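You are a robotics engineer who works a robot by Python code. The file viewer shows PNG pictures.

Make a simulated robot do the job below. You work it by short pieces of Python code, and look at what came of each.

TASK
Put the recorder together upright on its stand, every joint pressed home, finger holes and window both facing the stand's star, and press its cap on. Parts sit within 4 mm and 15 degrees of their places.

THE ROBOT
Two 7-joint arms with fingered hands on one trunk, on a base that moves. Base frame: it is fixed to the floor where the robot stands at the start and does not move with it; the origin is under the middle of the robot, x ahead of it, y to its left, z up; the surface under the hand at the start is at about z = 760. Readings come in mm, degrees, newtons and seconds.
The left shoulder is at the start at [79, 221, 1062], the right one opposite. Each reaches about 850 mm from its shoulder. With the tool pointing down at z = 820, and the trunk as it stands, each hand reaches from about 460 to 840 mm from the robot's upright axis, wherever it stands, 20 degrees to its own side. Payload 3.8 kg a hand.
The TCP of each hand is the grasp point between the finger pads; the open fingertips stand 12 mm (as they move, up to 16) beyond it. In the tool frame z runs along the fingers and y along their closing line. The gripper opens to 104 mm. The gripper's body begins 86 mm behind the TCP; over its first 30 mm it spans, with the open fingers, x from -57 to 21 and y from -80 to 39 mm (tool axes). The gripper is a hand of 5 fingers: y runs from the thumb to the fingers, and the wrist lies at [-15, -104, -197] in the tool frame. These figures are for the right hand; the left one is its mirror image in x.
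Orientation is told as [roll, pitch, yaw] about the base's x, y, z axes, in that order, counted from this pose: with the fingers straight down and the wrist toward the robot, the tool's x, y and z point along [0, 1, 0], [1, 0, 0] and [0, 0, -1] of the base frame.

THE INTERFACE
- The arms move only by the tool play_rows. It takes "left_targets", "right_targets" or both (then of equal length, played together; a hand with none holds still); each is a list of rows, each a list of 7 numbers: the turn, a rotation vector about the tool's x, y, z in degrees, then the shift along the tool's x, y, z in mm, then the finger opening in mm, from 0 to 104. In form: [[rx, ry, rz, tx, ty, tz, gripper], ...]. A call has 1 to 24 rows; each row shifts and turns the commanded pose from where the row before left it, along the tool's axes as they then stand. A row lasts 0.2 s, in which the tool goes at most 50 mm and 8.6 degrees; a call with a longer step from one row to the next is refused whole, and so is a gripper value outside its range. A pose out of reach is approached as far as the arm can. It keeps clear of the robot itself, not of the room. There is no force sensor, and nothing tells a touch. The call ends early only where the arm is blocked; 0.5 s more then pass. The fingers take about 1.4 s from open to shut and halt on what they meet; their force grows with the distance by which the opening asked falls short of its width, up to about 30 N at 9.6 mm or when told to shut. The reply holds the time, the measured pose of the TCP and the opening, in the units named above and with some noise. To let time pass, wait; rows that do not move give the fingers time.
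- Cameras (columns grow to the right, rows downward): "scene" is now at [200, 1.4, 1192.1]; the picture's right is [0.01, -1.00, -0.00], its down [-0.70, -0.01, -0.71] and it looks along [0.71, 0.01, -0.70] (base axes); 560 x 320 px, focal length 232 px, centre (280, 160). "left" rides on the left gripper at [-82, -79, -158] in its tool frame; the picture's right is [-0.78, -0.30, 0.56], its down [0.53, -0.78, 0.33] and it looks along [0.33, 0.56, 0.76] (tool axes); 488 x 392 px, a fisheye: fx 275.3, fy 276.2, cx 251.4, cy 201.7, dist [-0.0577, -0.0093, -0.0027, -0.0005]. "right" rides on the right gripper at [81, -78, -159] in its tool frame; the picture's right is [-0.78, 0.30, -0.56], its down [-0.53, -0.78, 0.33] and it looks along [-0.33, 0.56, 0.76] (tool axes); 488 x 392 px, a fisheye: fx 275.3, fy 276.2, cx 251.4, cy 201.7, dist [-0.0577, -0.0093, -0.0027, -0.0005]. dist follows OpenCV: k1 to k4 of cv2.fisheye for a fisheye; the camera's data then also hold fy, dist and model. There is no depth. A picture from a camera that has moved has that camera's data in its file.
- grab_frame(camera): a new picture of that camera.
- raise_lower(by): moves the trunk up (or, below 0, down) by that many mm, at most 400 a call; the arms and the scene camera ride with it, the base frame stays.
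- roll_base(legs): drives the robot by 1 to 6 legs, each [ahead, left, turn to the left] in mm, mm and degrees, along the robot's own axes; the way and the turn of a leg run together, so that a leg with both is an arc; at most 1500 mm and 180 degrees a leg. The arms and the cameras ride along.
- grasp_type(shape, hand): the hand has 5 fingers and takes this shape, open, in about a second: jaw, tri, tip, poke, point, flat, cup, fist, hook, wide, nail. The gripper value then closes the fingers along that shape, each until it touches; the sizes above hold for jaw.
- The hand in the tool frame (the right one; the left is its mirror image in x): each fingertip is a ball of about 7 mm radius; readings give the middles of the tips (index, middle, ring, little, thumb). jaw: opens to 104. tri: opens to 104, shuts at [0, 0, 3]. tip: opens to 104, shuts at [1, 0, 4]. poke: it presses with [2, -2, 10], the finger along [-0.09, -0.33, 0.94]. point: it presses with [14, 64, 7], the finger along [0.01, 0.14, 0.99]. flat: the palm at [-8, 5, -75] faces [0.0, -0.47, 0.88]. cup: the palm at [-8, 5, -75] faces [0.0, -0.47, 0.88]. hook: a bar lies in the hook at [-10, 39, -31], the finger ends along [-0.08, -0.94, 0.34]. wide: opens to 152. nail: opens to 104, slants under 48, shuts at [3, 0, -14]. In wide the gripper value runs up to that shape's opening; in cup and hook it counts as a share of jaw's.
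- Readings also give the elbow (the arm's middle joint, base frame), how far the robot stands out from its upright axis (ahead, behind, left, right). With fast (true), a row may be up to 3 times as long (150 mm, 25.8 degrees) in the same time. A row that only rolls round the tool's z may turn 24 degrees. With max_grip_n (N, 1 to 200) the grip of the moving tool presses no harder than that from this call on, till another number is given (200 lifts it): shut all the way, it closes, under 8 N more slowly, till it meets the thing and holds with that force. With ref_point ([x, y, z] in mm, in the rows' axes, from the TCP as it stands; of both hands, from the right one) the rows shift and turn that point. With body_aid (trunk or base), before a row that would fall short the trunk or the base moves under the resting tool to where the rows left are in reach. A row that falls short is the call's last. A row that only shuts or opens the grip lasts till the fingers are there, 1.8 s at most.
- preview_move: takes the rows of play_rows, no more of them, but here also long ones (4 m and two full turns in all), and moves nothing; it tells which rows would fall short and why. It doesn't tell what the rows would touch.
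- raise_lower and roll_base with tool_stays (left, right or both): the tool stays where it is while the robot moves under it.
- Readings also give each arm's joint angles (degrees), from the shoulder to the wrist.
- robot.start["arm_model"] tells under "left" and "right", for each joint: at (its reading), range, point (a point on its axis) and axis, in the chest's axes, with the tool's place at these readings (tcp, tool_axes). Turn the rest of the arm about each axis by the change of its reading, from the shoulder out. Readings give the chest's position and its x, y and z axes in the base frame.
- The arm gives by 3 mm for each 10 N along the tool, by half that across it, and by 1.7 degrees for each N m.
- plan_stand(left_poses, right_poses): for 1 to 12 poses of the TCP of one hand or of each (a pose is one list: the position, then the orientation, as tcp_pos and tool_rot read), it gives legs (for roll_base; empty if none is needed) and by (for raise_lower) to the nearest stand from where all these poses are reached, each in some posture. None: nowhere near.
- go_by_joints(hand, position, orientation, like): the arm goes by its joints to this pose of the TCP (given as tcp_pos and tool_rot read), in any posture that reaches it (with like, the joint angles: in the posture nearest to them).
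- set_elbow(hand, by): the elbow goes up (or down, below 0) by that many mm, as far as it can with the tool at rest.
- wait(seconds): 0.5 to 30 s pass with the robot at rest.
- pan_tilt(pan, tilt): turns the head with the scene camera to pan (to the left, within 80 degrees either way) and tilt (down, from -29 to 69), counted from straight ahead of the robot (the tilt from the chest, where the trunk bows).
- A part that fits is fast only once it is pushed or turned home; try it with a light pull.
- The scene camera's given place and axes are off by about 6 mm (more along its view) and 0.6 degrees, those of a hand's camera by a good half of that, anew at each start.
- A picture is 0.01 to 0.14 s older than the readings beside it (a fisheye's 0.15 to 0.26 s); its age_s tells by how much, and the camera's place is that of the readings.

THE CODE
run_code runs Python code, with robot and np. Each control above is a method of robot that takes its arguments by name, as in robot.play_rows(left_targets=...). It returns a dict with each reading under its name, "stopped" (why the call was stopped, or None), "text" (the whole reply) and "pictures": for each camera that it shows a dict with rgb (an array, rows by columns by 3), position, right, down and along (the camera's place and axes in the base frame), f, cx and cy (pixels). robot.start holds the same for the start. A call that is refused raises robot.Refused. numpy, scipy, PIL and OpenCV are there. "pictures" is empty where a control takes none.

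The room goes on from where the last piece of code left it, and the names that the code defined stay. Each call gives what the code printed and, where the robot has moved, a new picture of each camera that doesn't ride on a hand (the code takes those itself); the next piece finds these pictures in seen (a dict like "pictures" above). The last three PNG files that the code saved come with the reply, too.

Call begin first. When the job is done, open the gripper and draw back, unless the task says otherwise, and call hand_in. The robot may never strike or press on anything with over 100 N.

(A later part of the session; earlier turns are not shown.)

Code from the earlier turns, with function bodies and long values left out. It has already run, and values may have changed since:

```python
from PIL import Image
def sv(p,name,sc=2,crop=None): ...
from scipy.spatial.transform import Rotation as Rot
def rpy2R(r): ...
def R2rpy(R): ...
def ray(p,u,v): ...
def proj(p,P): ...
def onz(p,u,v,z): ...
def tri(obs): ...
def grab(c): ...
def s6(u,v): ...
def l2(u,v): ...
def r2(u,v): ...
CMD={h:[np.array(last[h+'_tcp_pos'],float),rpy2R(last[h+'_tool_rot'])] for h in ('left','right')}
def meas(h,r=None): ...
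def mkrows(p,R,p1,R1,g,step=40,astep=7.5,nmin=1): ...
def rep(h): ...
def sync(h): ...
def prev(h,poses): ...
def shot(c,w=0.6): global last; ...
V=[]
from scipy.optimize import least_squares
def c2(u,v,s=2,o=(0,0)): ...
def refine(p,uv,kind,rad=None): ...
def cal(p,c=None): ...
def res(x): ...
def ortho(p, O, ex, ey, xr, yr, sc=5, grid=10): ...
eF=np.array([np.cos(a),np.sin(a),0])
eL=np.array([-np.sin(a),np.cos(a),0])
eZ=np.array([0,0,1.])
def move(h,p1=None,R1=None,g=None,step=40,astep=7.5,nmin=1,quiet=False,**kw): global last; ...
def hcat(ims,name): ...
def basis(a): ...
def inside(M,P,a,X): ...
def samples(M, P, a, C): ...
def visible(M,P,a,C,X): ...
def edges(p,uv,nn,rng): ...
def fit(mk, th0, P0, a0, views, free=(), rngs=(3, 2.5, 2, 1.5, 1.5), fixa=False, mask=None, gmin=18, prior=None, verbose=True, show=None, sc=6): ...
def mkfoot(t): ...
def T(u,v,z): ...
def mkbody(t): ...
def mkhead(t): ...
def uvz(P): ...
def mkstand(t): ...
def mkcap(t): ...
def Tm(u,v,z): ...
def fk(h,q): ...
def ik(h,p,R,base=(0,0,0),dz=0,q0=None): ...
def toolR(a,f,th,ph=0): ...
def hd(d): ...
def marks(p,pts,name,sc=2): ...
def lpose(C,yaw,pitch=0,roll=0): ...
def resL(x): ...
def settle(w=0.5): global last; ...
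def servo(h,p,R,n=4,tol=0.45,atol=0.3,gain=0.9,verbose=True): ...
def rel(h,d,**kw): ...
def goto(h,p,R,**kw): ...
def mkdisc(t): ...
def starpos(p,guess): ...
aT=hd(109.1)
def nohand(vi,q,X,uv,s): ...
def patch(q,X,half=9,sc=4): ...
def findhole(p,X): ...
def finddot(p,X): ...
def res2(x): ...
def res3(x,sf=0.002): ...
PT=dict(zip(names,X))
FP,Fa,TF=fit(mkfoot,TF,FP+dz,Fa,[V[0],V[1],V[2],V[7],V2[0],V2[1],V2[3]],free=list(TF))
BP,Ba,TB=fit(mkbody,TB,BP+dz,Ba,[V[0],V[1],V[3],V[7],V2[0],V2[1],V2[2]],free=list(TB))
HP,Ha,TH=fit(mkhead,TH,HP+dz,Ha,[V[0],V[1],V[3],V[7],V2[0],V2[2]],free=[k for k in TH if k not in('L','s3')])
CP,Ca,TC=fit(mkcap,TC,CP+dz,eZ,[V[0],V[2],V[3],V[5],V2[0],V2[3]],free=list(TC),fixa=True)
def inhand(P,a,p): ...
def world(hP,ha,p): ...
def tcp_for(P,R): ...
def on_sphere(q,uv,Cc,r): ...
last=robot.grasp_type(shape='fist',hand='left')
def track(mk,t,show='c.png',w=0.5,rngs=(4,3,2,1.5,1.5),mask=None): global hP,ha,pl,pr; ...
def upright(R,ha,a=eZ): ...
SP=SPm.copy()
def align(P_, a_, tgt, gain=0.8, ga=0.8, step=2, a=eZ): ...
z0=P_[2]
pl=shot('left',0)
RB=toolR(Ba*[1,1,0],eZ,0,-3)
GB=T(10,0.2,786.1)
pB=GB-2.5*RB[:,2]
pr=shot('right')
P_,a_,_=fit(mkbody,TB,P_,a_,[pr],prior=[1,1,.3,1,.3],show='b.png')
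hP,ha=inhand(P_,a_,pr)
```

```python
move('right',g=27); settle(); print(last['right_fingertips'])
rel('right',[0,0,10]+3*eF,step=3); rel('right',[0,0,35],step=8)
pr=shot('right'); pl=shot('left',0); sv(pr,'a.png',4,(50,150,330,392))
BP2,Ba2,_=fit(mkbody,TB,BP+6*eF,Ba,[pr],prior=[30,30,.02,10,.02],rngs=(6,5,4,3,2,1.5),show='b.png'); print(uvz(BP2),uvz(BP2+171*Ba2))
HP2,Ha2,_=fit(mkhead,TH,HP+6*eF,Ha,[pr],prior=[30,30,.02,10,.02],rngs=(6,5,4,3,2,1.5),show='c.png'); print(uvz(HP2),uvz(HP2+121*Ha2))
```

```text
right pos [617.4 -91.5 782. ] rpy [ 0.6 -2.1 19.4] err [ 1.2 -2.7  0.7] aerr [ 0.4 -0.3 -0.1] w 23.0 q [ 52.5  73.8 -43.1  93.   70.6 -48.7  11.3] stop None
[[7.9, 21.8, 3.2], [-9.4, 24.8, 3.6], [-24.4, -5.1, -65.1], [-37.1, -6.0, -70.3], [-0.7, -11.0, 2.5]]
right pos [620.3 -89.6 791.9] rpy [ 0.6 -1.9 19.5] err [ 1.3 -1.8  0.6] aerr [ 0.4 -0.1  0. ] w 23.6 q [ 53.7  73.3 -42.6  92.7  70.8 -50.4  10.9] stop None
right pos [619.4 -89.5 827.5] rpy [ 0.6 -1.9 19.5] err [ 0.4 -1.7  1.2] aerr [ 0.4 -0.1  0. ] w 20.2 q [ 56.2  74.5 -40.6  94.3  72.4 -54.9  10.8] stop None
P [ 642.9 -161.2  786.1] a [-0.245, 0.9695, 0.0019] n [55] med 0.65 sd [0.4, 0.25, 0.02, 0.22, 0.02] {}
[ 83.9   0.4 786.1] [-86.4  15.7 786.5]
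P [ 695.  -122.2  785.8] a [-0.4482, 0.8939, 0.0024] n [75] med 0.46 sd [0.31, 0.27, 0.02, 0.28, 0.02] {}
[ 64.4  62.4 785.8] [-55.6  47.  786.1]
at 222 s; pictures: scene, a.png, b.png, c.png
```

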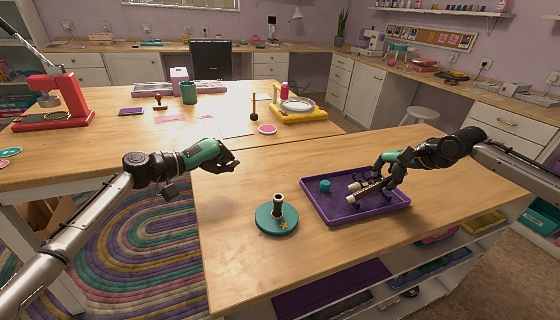

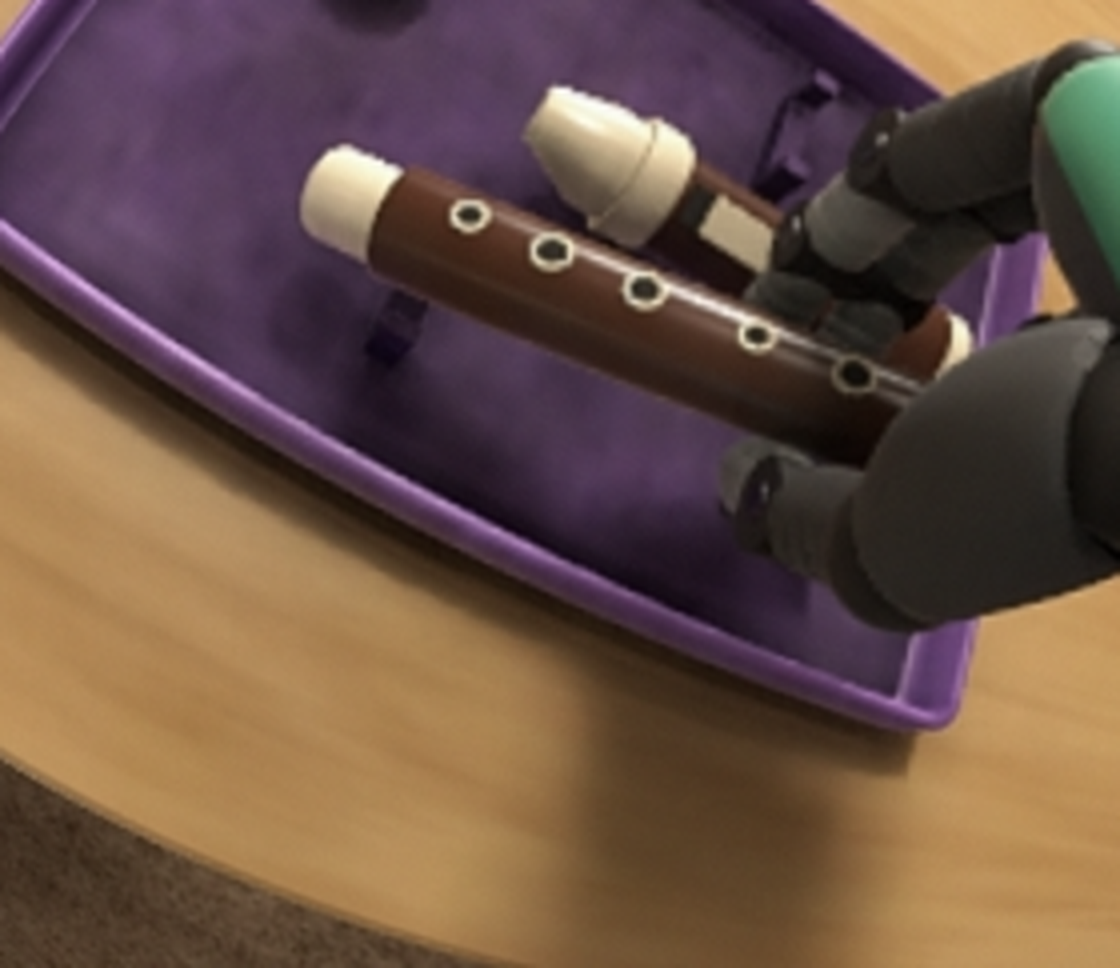

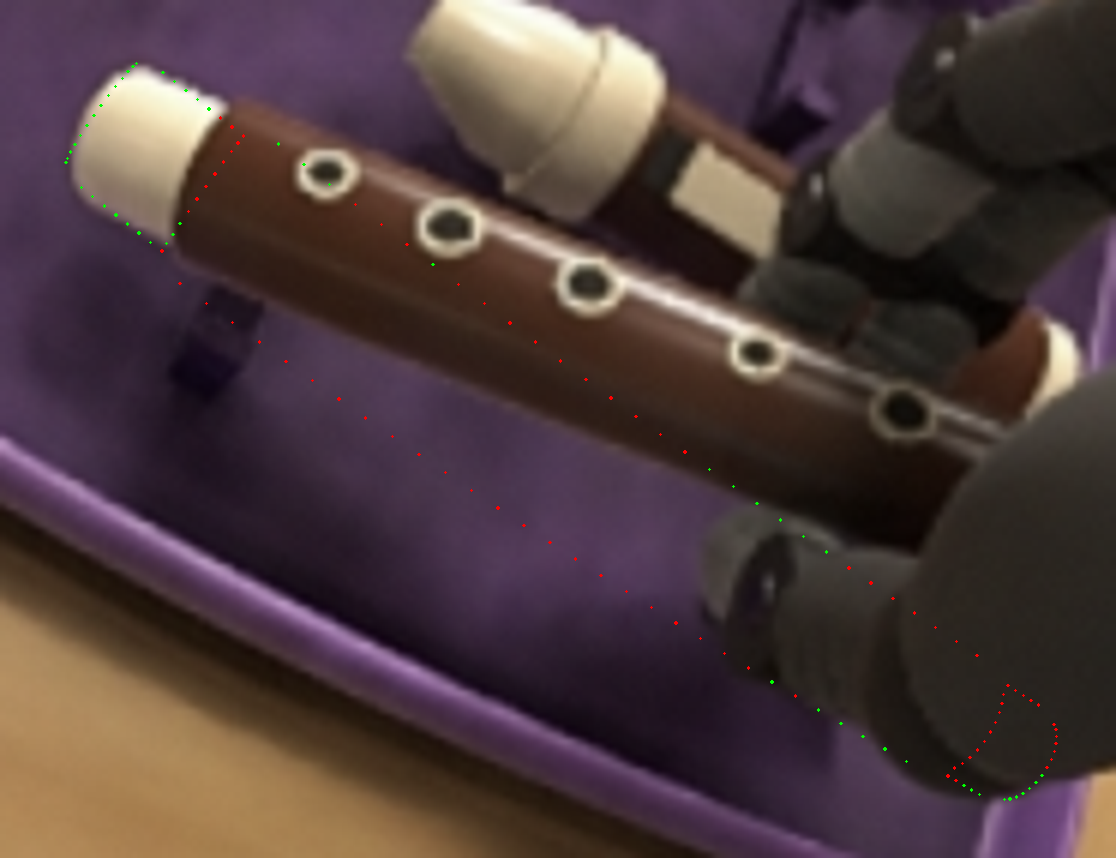

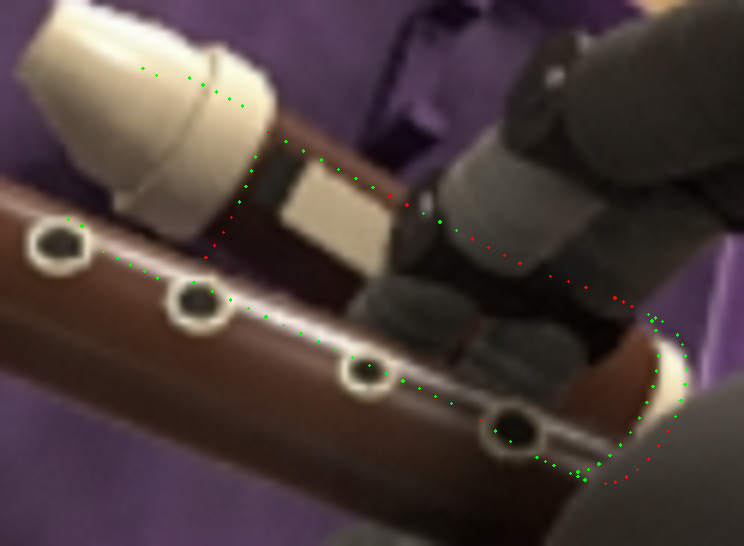

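```python
print(last['right_fingertips'])
hs=np.array([(PT[f'h{i}']-BP)@Ba for i in range(7)]); hr=np.array([PT[f'h{i}'][2]-786.1 for i in range(7)]); print(hs,hr)
def holefit(p,uvs,P0,a0,f0,extra=()):
    q=cal(p); a0=np.array(a0,float); f0=f0-a0*(f0@a0); f0=f0/np.linalg.norm(f0)
    def un(x):
        R=Rot.from_rotvec(x[3:],degrees=True); a=R.apply(a0); return P0+x[:3]+70*(a0-a),a,R.apply(f0)
    def f(x):
        P,a,fv=un(x); r=[proj(q,P+hs[i]*a+hr[i]*fv)-uv for i,uv in uvs.items()]
        r+=[proj(cal(pp),P+s_*a)-uv for pp,s_,uv in extra]
        return np.r_[np.concatenate(r),x*0.01]
    s=least_squares(f,np.zeros(6)); return un(s.x),np.std(s.fun)
c4=lambda u,v:c2(u,v,4,(50,150))
(P_,a_,f_),e=holefit(pr,{0:c4(468,215),1:c4(551,251),2:c4(645,289),3:c4(756,335),4:c4(855,375)},BP+[0,0,40],Ba,eZ,[(pr,153.2,c4(388,216))]); print(uvz(P_),uvz(P_+171*a_),f_,e)
P_,a_,_=fit(mkbody,TB,P_,a_,[pr],show='b.png'); print(uvz(P_),uvz(P_+171*a_)); x=inhand(P_,a_,pr); print(x[0]-x[1]*x[0][0]/x[1][0],-x[0][0]/x[1][0],x[1]*100)
sv(pl,'a.png',8,(360,80,488,170)); sv(grab('scene'),'c.png',8,(320,140,440,230))
```

```text
[[8.4, 20.4, 3.0], [-9.2, 19.9, 3.1], [-24.4, -5.1, -65.1], [-37.1, -6.0, -70.3], [-0.1, -10.6, 2.9]]
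[136.3 119.4 101.4  80.4  62.6  43.4  25.5] [11.1 10.9 10.6 10.2 10.   9.7  9.6]
[ 72.1   6.8 858.8] [-86.4   9.7 794.7] [-0.   0.4  0.9] 0.22819454683805948
P [ 648.9 -147.7  848. ] a [-0.2766, 0.8819, -0.3817] n [89] med 0.24 sd [0.87, 0.5, 1.05, 0.38, 0.68] {}
[ 73.2  10.5 848. ] [-84.8  15.7 782.7]
[ 0.  10.1  6.3] 69.93819685680144 [92.   2.1 39.2]
at 224 s; pictures: b.png, a.png, c.png
```

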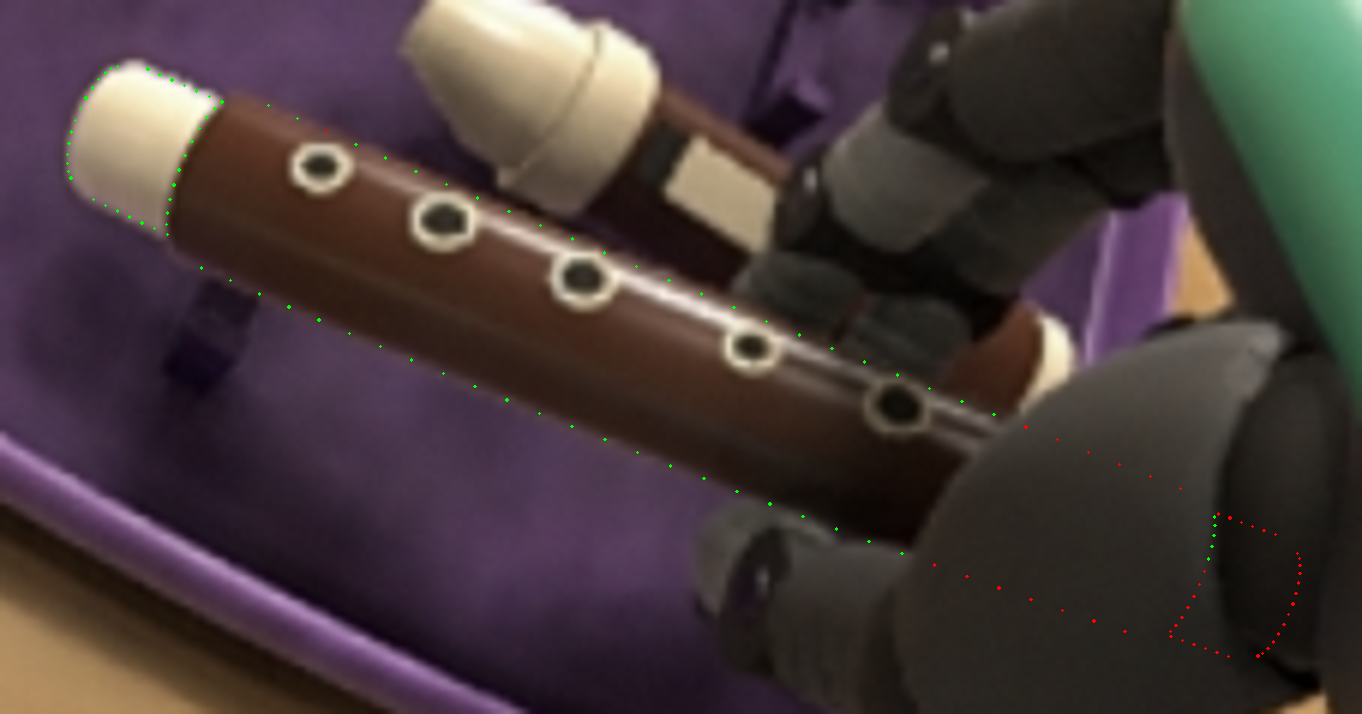

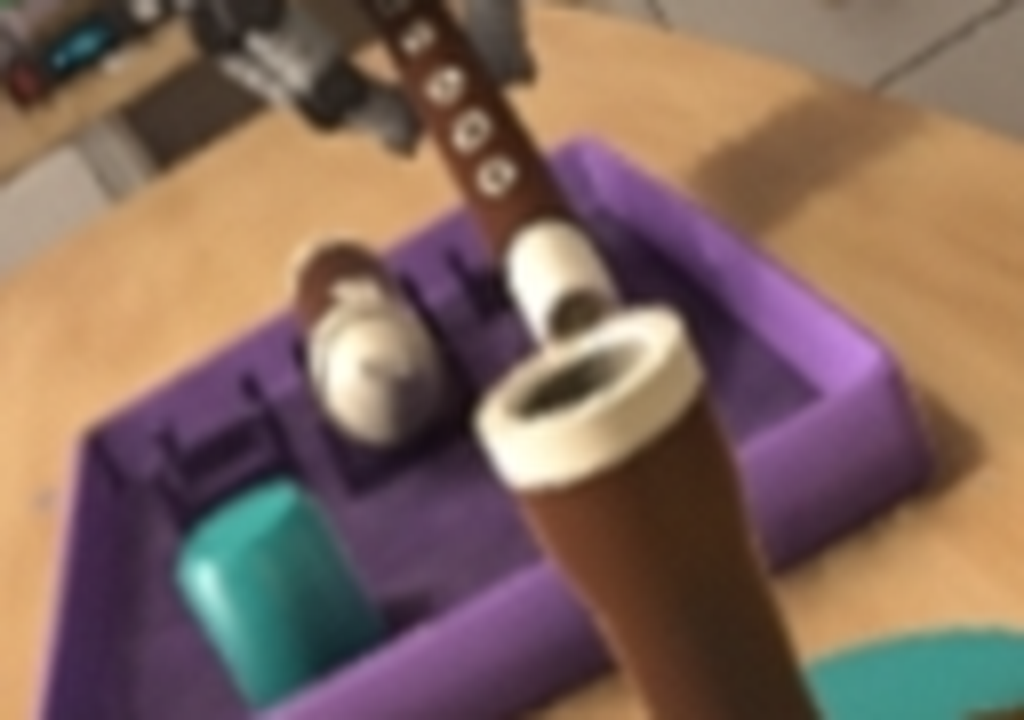

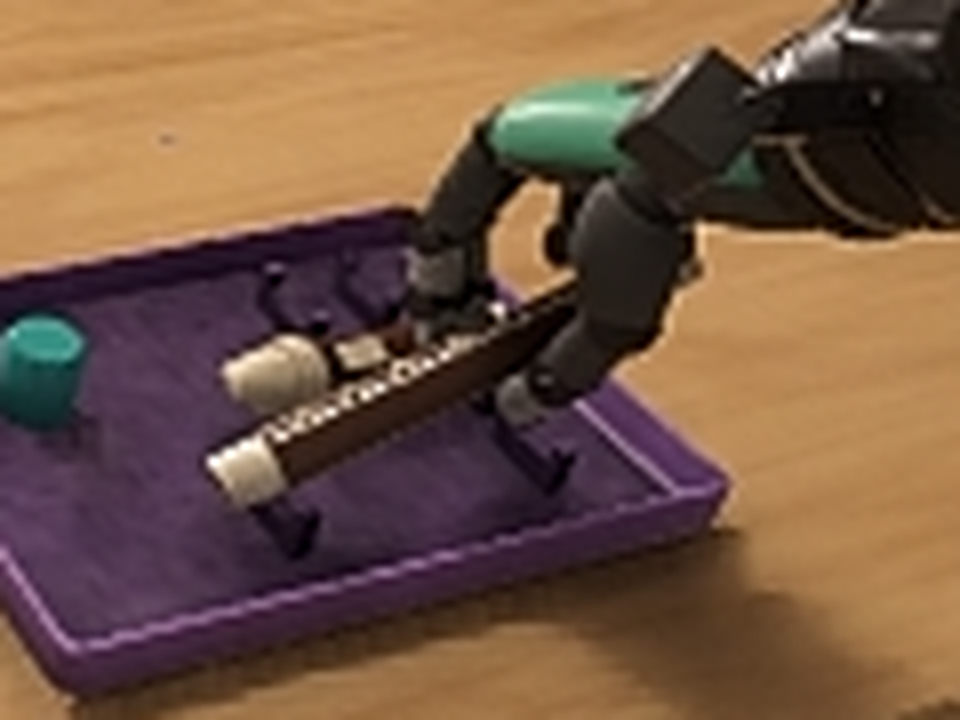

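```python
ortho(pr,T(0,0,783),-eL,eF,(-150,100),(-45,135),5.5).save('a.png')
ortho(V[0],T(0,0,783),-eL,eF,(-150,100),(-45,135),5.5).save('b.png')
CP2,_,_=fit(mkcap,TC,CP+6*eF+3*eL,eZ,[pl],prior=[30,30,.02,.01,.01],rngs=(6,5,4,3,2,1.5));print(uvz(CP2)-uvz(CP))
```

```text
P [664.6  54.6 763.8] a [-0.0, 0.0, 1.0] n [59] med 0.2 sd [0.41, 0.7, 0.02, 0.01, 0.01] {}
[-5.5  9.7 -0. ]
at 224 s; pictures: a.png, b.png
```

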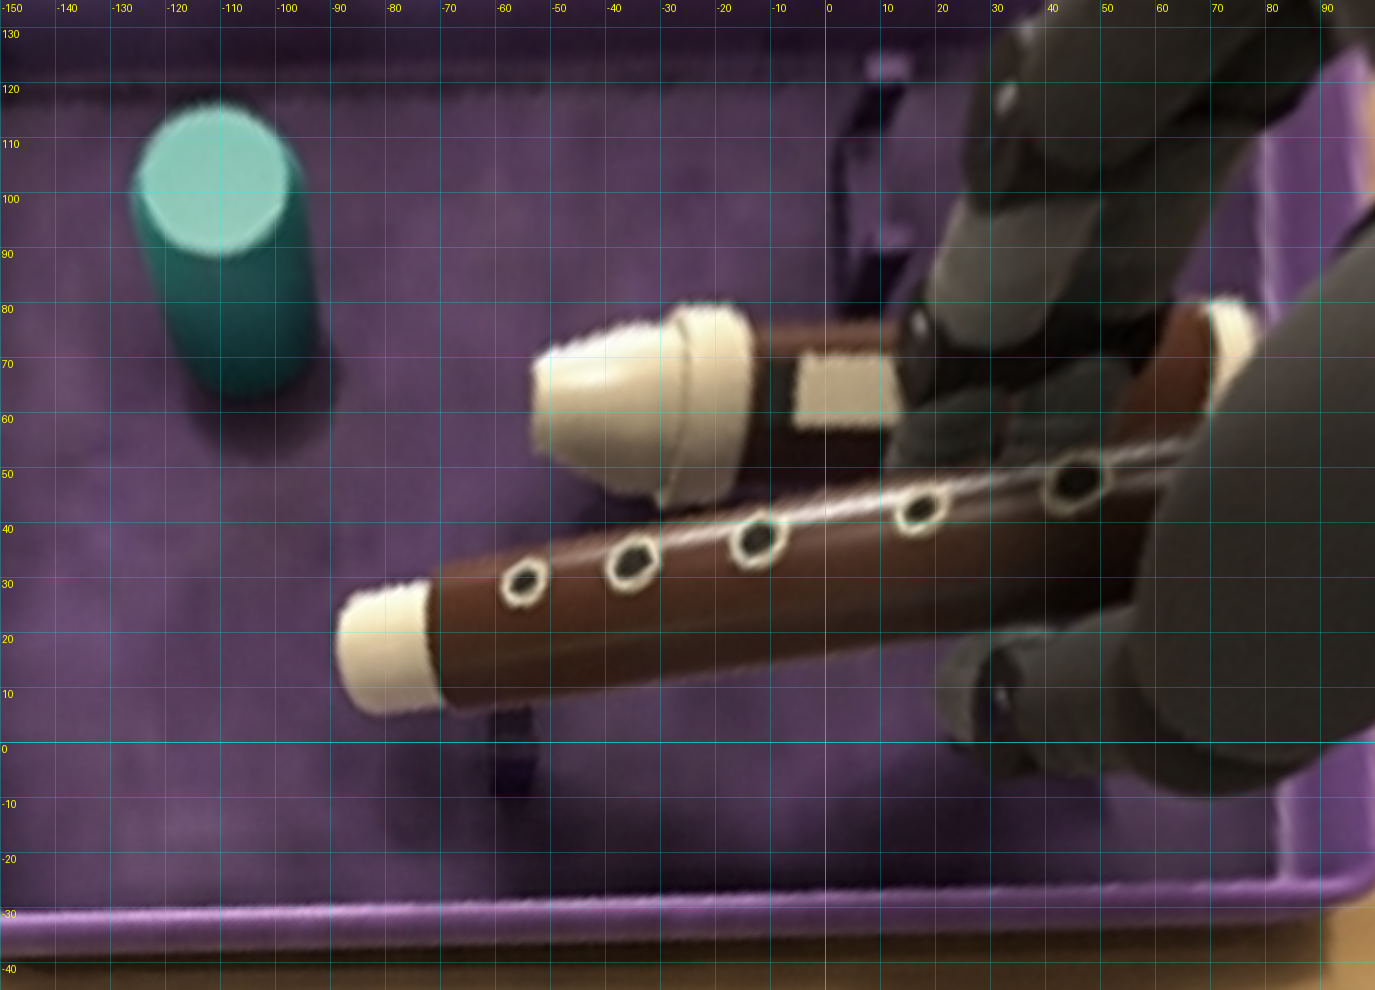

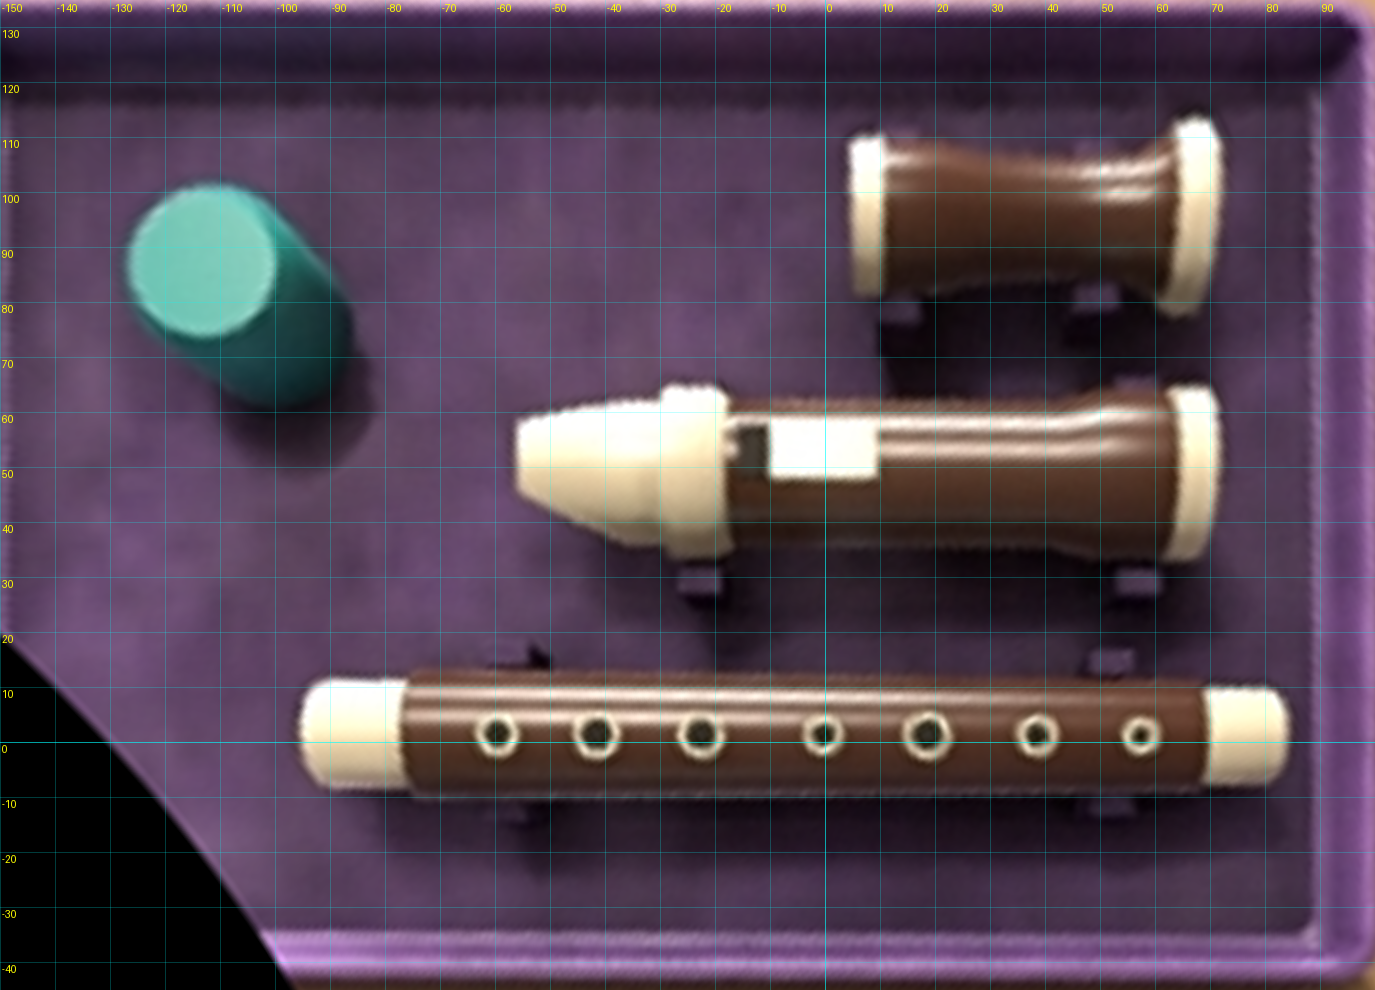

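```python
def rot_about(h,C,rv,d=(0,0,0),**kw):
    dR=Rot.from_rotvec(rv,degrees=True).as_matrix(); p,R=CMD[h]; pm=meas(h)[0]
    return move(h,p+(dR@(pm-C)-(pm-C))+np.array(d,float),dR@R,**kw)
Cg=T(9,8,833)
rot_about('right',Cg,-8*eL+2.3*eZ,5.5*eF,step=2,astep=2)
rel('right',[0,0,-15],step=2.5)
pr=shot('right'); pl=shot('left',0); print(last['right_fingertips'],uvz(meas('right')[0]))
sv(pr,'a.png',4,(50,150,330,392)); hcat([Image.fromarray(pl['rgb']).crop((360,80,488,170)).resize((768,540),Image.LANCZOS),Image.fromarray(grab('scene')['rgb']).crop((320,140,440,230)).resize((720,540),Image.LANCZOS)],'b.png')
```

```text
right pos [625.5 -88.5 826.2] rpy [ 0.2 -9.7 21.7] err [ 0.4 -2.6  0.7] aerr [ 0.1 -0.  -0.1] w 21.1 q [ 51.1  78.6 -40.1  97.   73.6 -42.3   9.9] stop None
right pos [626.7 -88.2 811. ] rpy [ 0.2 -9.7 21.7] err [ 1.6 -2.3  0.5] aerr [ 0.1 -0.  -0.1] w 20.5 q [ 49.9  77.8 -40.8  96.2  72.7 -40.6   9.9] stop None
[[8.5, 19.6, 3.4], [-9.2, 19.9, 3.1], [-24.4, -5.1, -65.1], [-37.1, -6.0, -70.3], [-0.4, -12.1, 1.9]] [  9.6   9.3 811.2]
at 232 s; pictures: scene, a.png, b.png
```

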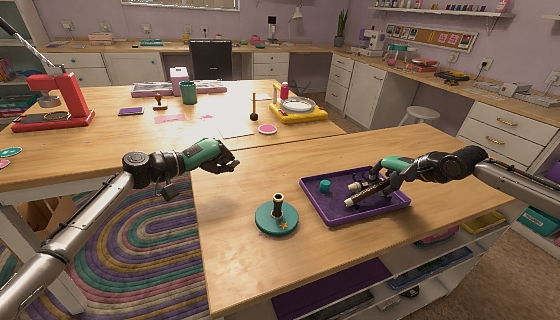

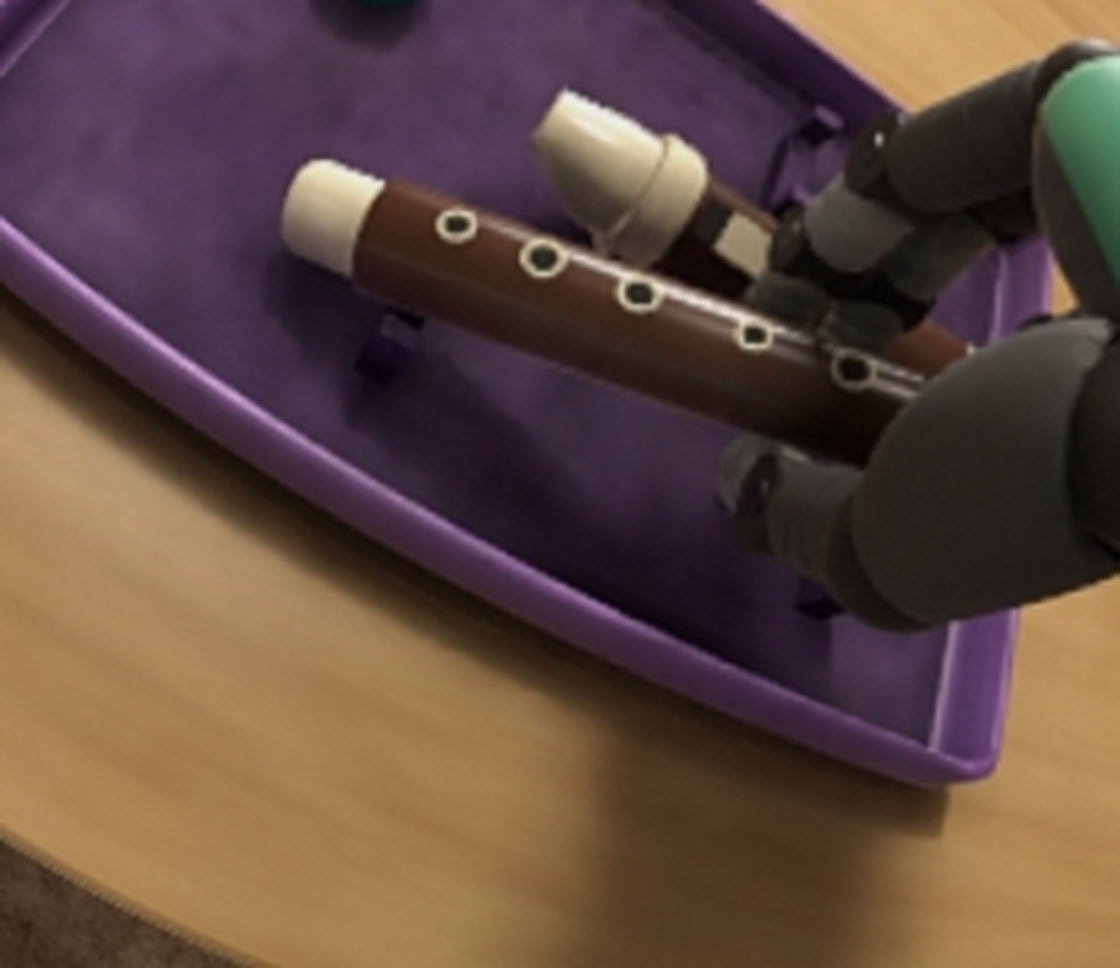

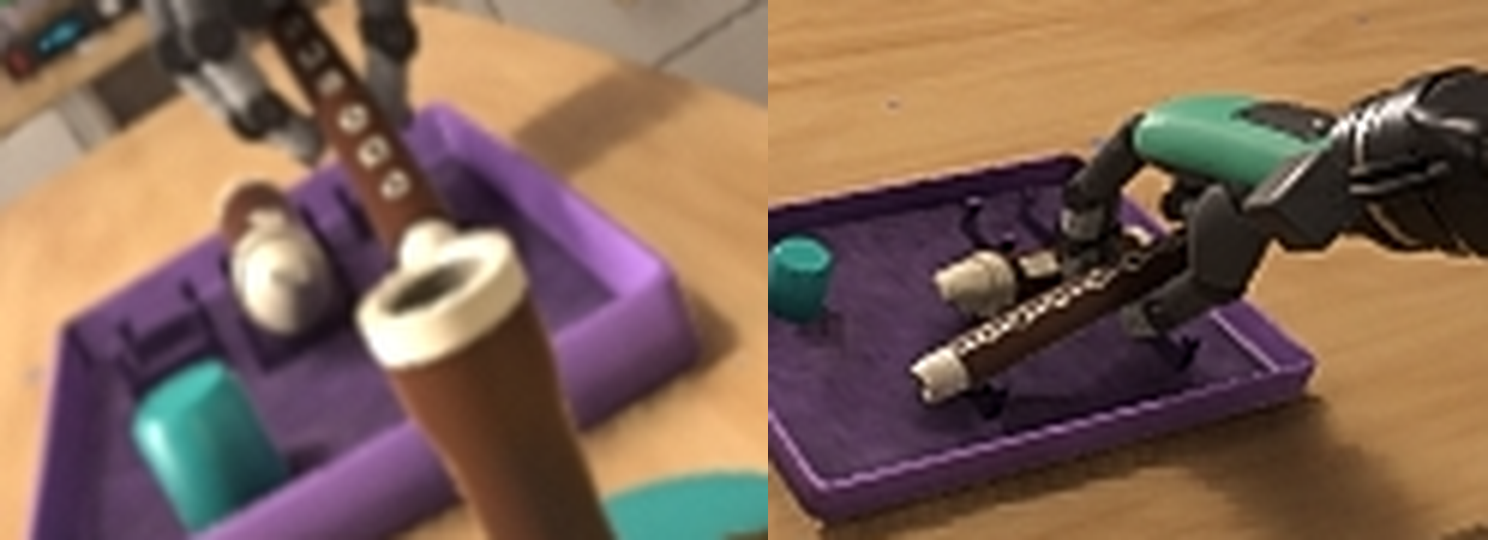

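```python
(P_,a_,f_),e=holefit(pr,{0:c4(456,225),1:c4(543,259),2:c4(639,294),3:c4(754,335),4:c4(853,370)},T(72,14,840),T(-86,12,780)/1-T(72,14,840) if False else (T(-86,12,780)-T(72,14,840))/169,eZ,[(pr,153.2,c4(372,228))]); print(uvz(P_),uvz(P_+137*a_),f_@eF,e)
rel('right',[0,0,-12],step=2.5)
pr=shot('right'); pl=shot('left',0); print(last['right_fingertips'],uvz(meas('right')[0]))
def look3():
    sv(pr,'a.png',4,(50,150,330,392)); hcat([Image.fromarray(pl['rgb']).crop((360,80,488,170)).resize((768,540),Image.LANCZOS),Image.fromarray(grab('scene')['rgb']).crop((320,140,440,230)).resize((720,540),Image.LANCZOS)],'b.png')
look3()
```

```text
[ 71.7  18.1 840.4] [-56.4  13.  792. ] -0.06648875559459383 0.18701263402643623
right pos [625.8 -87.3 798.6] rpy [ 0.2 -9.7 21.7] err [ 0.7 -1.4  0.1] aerr [ 0.1 -0.  -0.1] w 19.6 q [ 48.9  77.1 -41.3  95.5  71.9 -39.1  10. ] stop None
[[8.5, 19.6, 3.4], [-9.2, 19.9, 3.1], [-24.4, -5.1, -65.1], [-37.1, -6.0, -70.3], [0.2, -11.3, 3.4]] [  8.5   8.5 798.6]
at 238 s; pictures: scene, a.png, b.png
```

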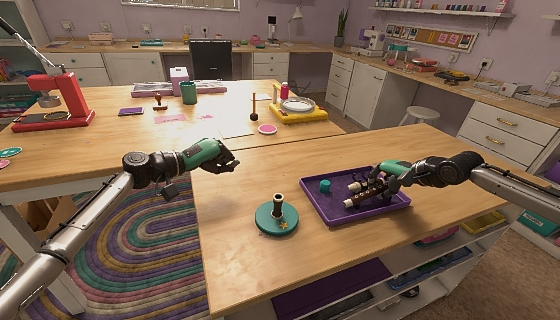

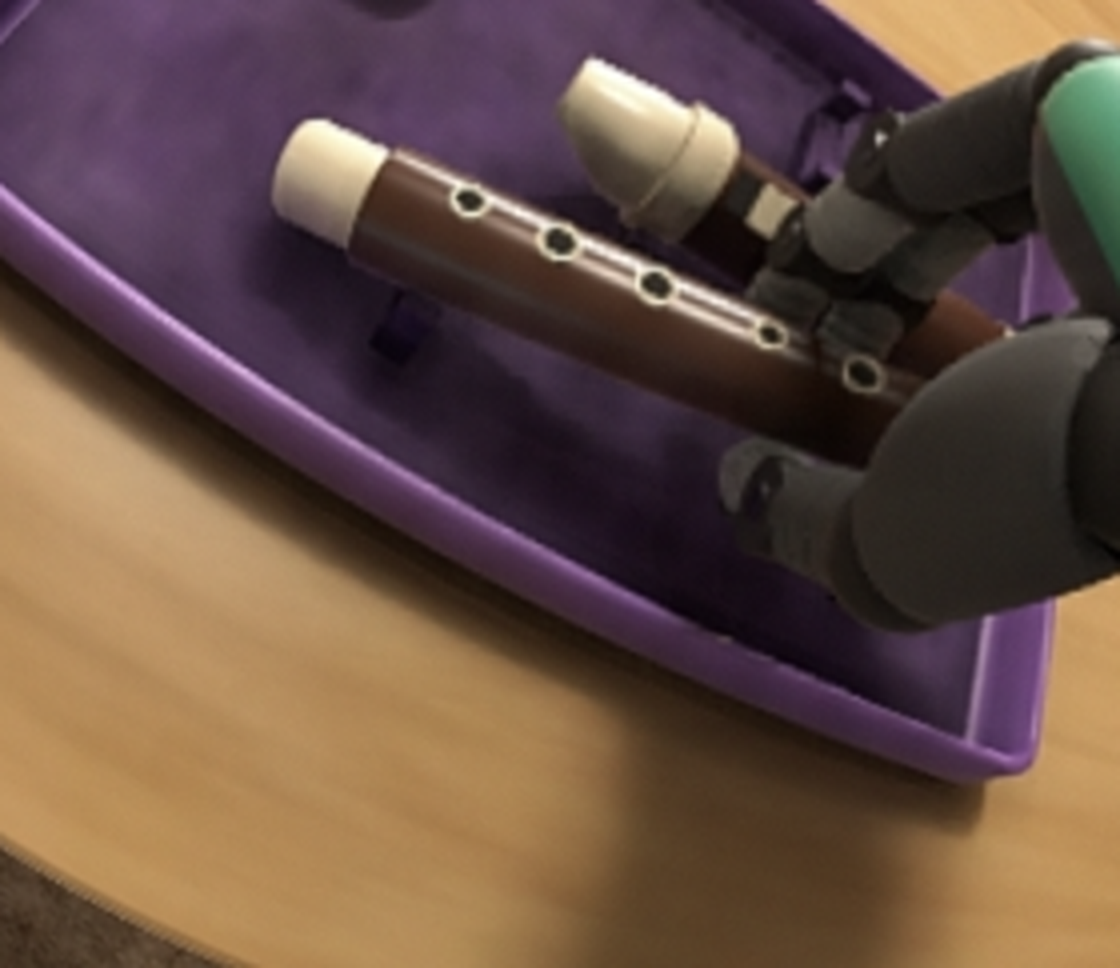

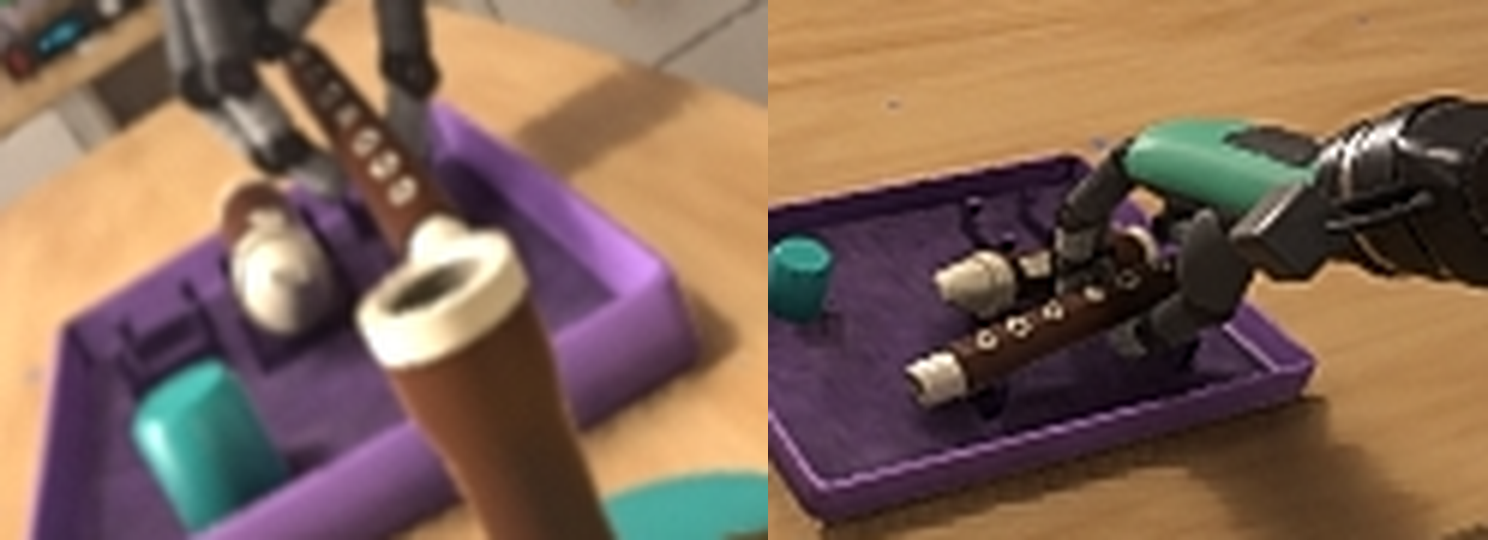

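```python
rel('right',np.array([0,0,-7])-1.5*eF,step=2.5); settle(); e=meas('right')[0]-CMD['right'][0]; print(e)
if e[2]<2.5:
    rel('right',[0,0,-6],step=2); settle(); print(meas('right')[0]-CMD['right'][0])
pr=shot('right'); pl=shot('left',0); print(last['right_fingertips'],uvz(meas('right')[0])); look3()
```

```text
right pos [624.5 -88.  791.2] rpy [ 0.2 -9.7 21.7] err [ 0.8 -1.6 -0.3] aerr [ 0.1 -0.  -0.1] w 19.6 q [ 48.   77.4 -41.5  95.7  71.5 -38.1  10.4] stop None
[ 0.9 -1.5 -0.1]
right pos [624.  -88.1 786.7] rpy [ 0.2 -9.7 21.7] err [ 0.3 -1.7  1.2] aerr [ 0.1 -0.  -0.1] w 19.6 q [ 47.6  76.9 -41.8  95.3  71.  -37.4  10.4] stop None
[ 0.2 -1.8  1.2]
[[8.5, 19.6, 3.4], [-9.2, 19.9, 3.1], [-24.4, -5.1, -65.1], [-37.1, -6.0, -70.3], [0.2, -11.3, 3.4]] [  8.8   6.6 786.7]
at 246 s; pictures: scene, a.png, b.png
```

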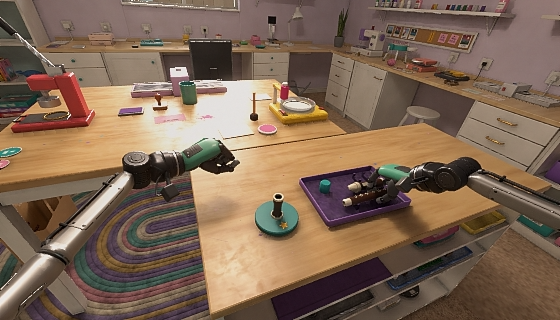

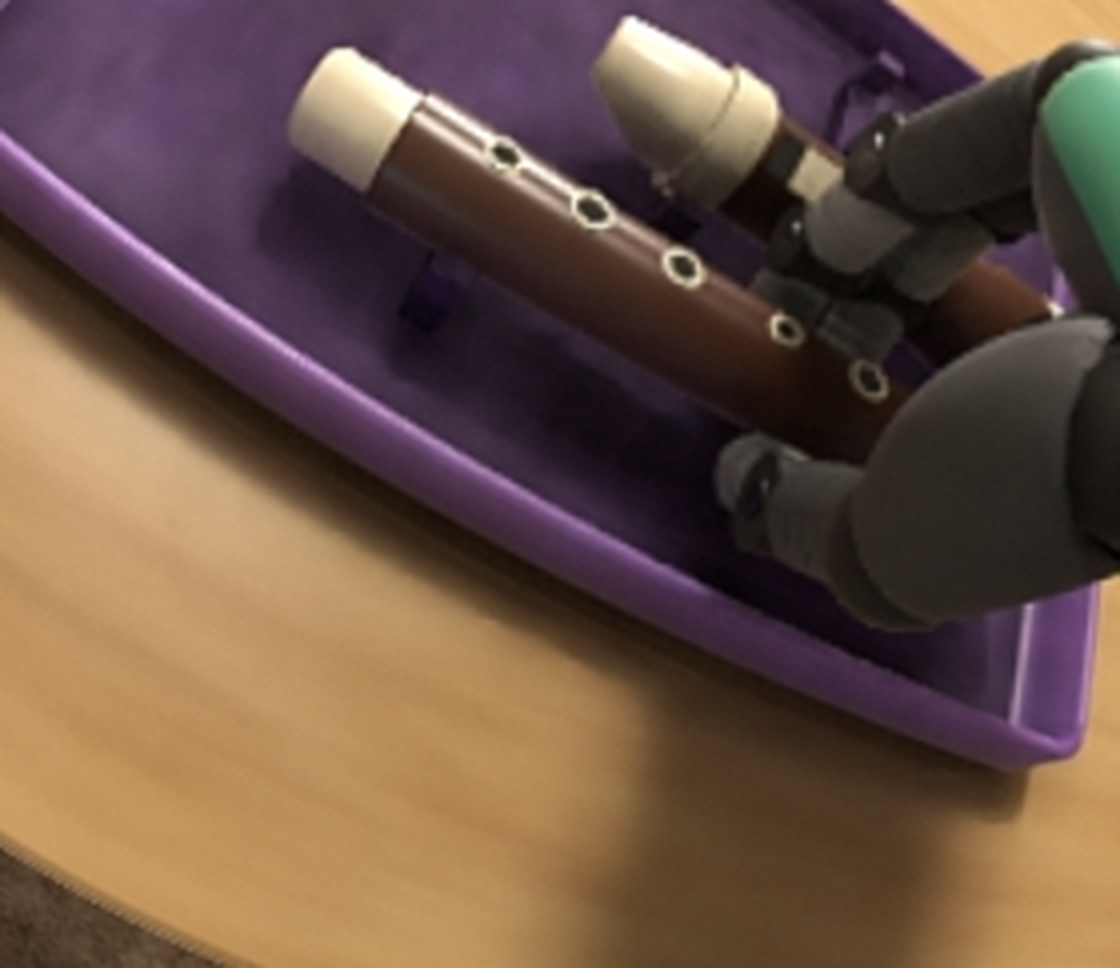

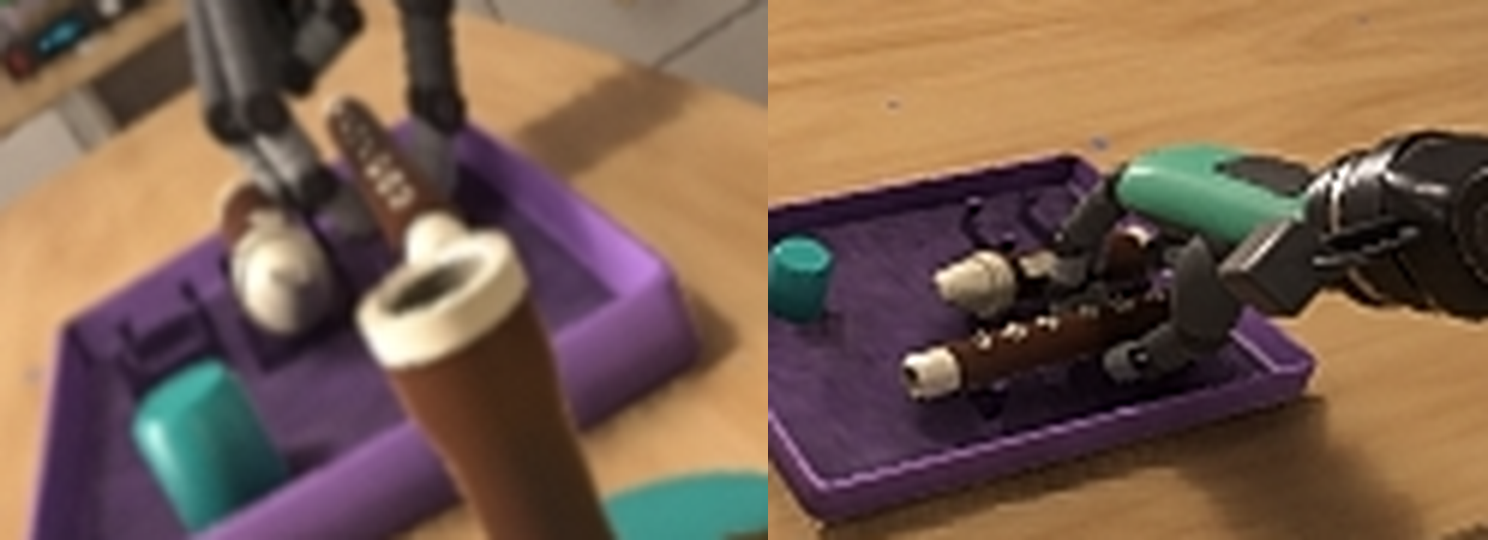

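```python
rel('right',np.array([0,0,-2.5])+2.2*eF,step=1.5); settle()
move('right',g=33,quiet=True); settle(0.8); rep('right'); print(last['right_fingertips'])
pr=shot('right'); pl=shot('left',0); print(last['right_fingertips'],uvz(meas('right')[0])); look3()
BP2,Ba2,_=fit(mkbody,TB,T(81,15.5,786.1),hd(110.6),[pr],prior=[30,30,.02,10,.02],rngs=(4,3,2,1.5),show='c.png'); print(uvz(BP2),uvz(BP2+171*Ba2))
```

```text
right pos [626.4 -88.3 781.7] rpy [ 0.2 -9.7 21.7] err [ 0.6 -2.6 -1.3] aerr [ 0.1 -0.  -0.1] w 21.8 q [ 47.7  76.4 -41.9  94.7  71.  -37.4  10. ] stop None
right pos [626.  -88.4 784. ] rpy [ 0.2 -9.8 21.7] err [ 0.2 -2.7  1. ] aerr [ 0.1 -0.1 -0.1] w 31.1 q [ 47.7  76.5 -41.8  94.7  71.  -37.3  10. ] stop None
[[8.1, 23.3, 4.4], [-9.2, 23.4, 4.0], [-24.5, -6.9, -56.1], [-36.9, -8.1, -61.6], [0.0, -23.5, 3.2]]
[[8.1, 23.3, 4.4], [-8.8, 22.6, 3.3], [-24.5, -6.9, -56.1], [-36.9, -8.1, -61.6], [0.0, -23.5, 3.2]] [  9.7   8.5 783.9]
P [ 655.8 -151.9  786.1] a [-0.3524, 0.9358, -0.0] n [63] med 0.14 sd [0.32, 0.16, 0.02, 0.15, 0.02] {}
[ 79.4  15.6 786.1] [-91.5  11.6 786.1]
at 250 s; pictures: scene, a.png, b.png, c.png
```

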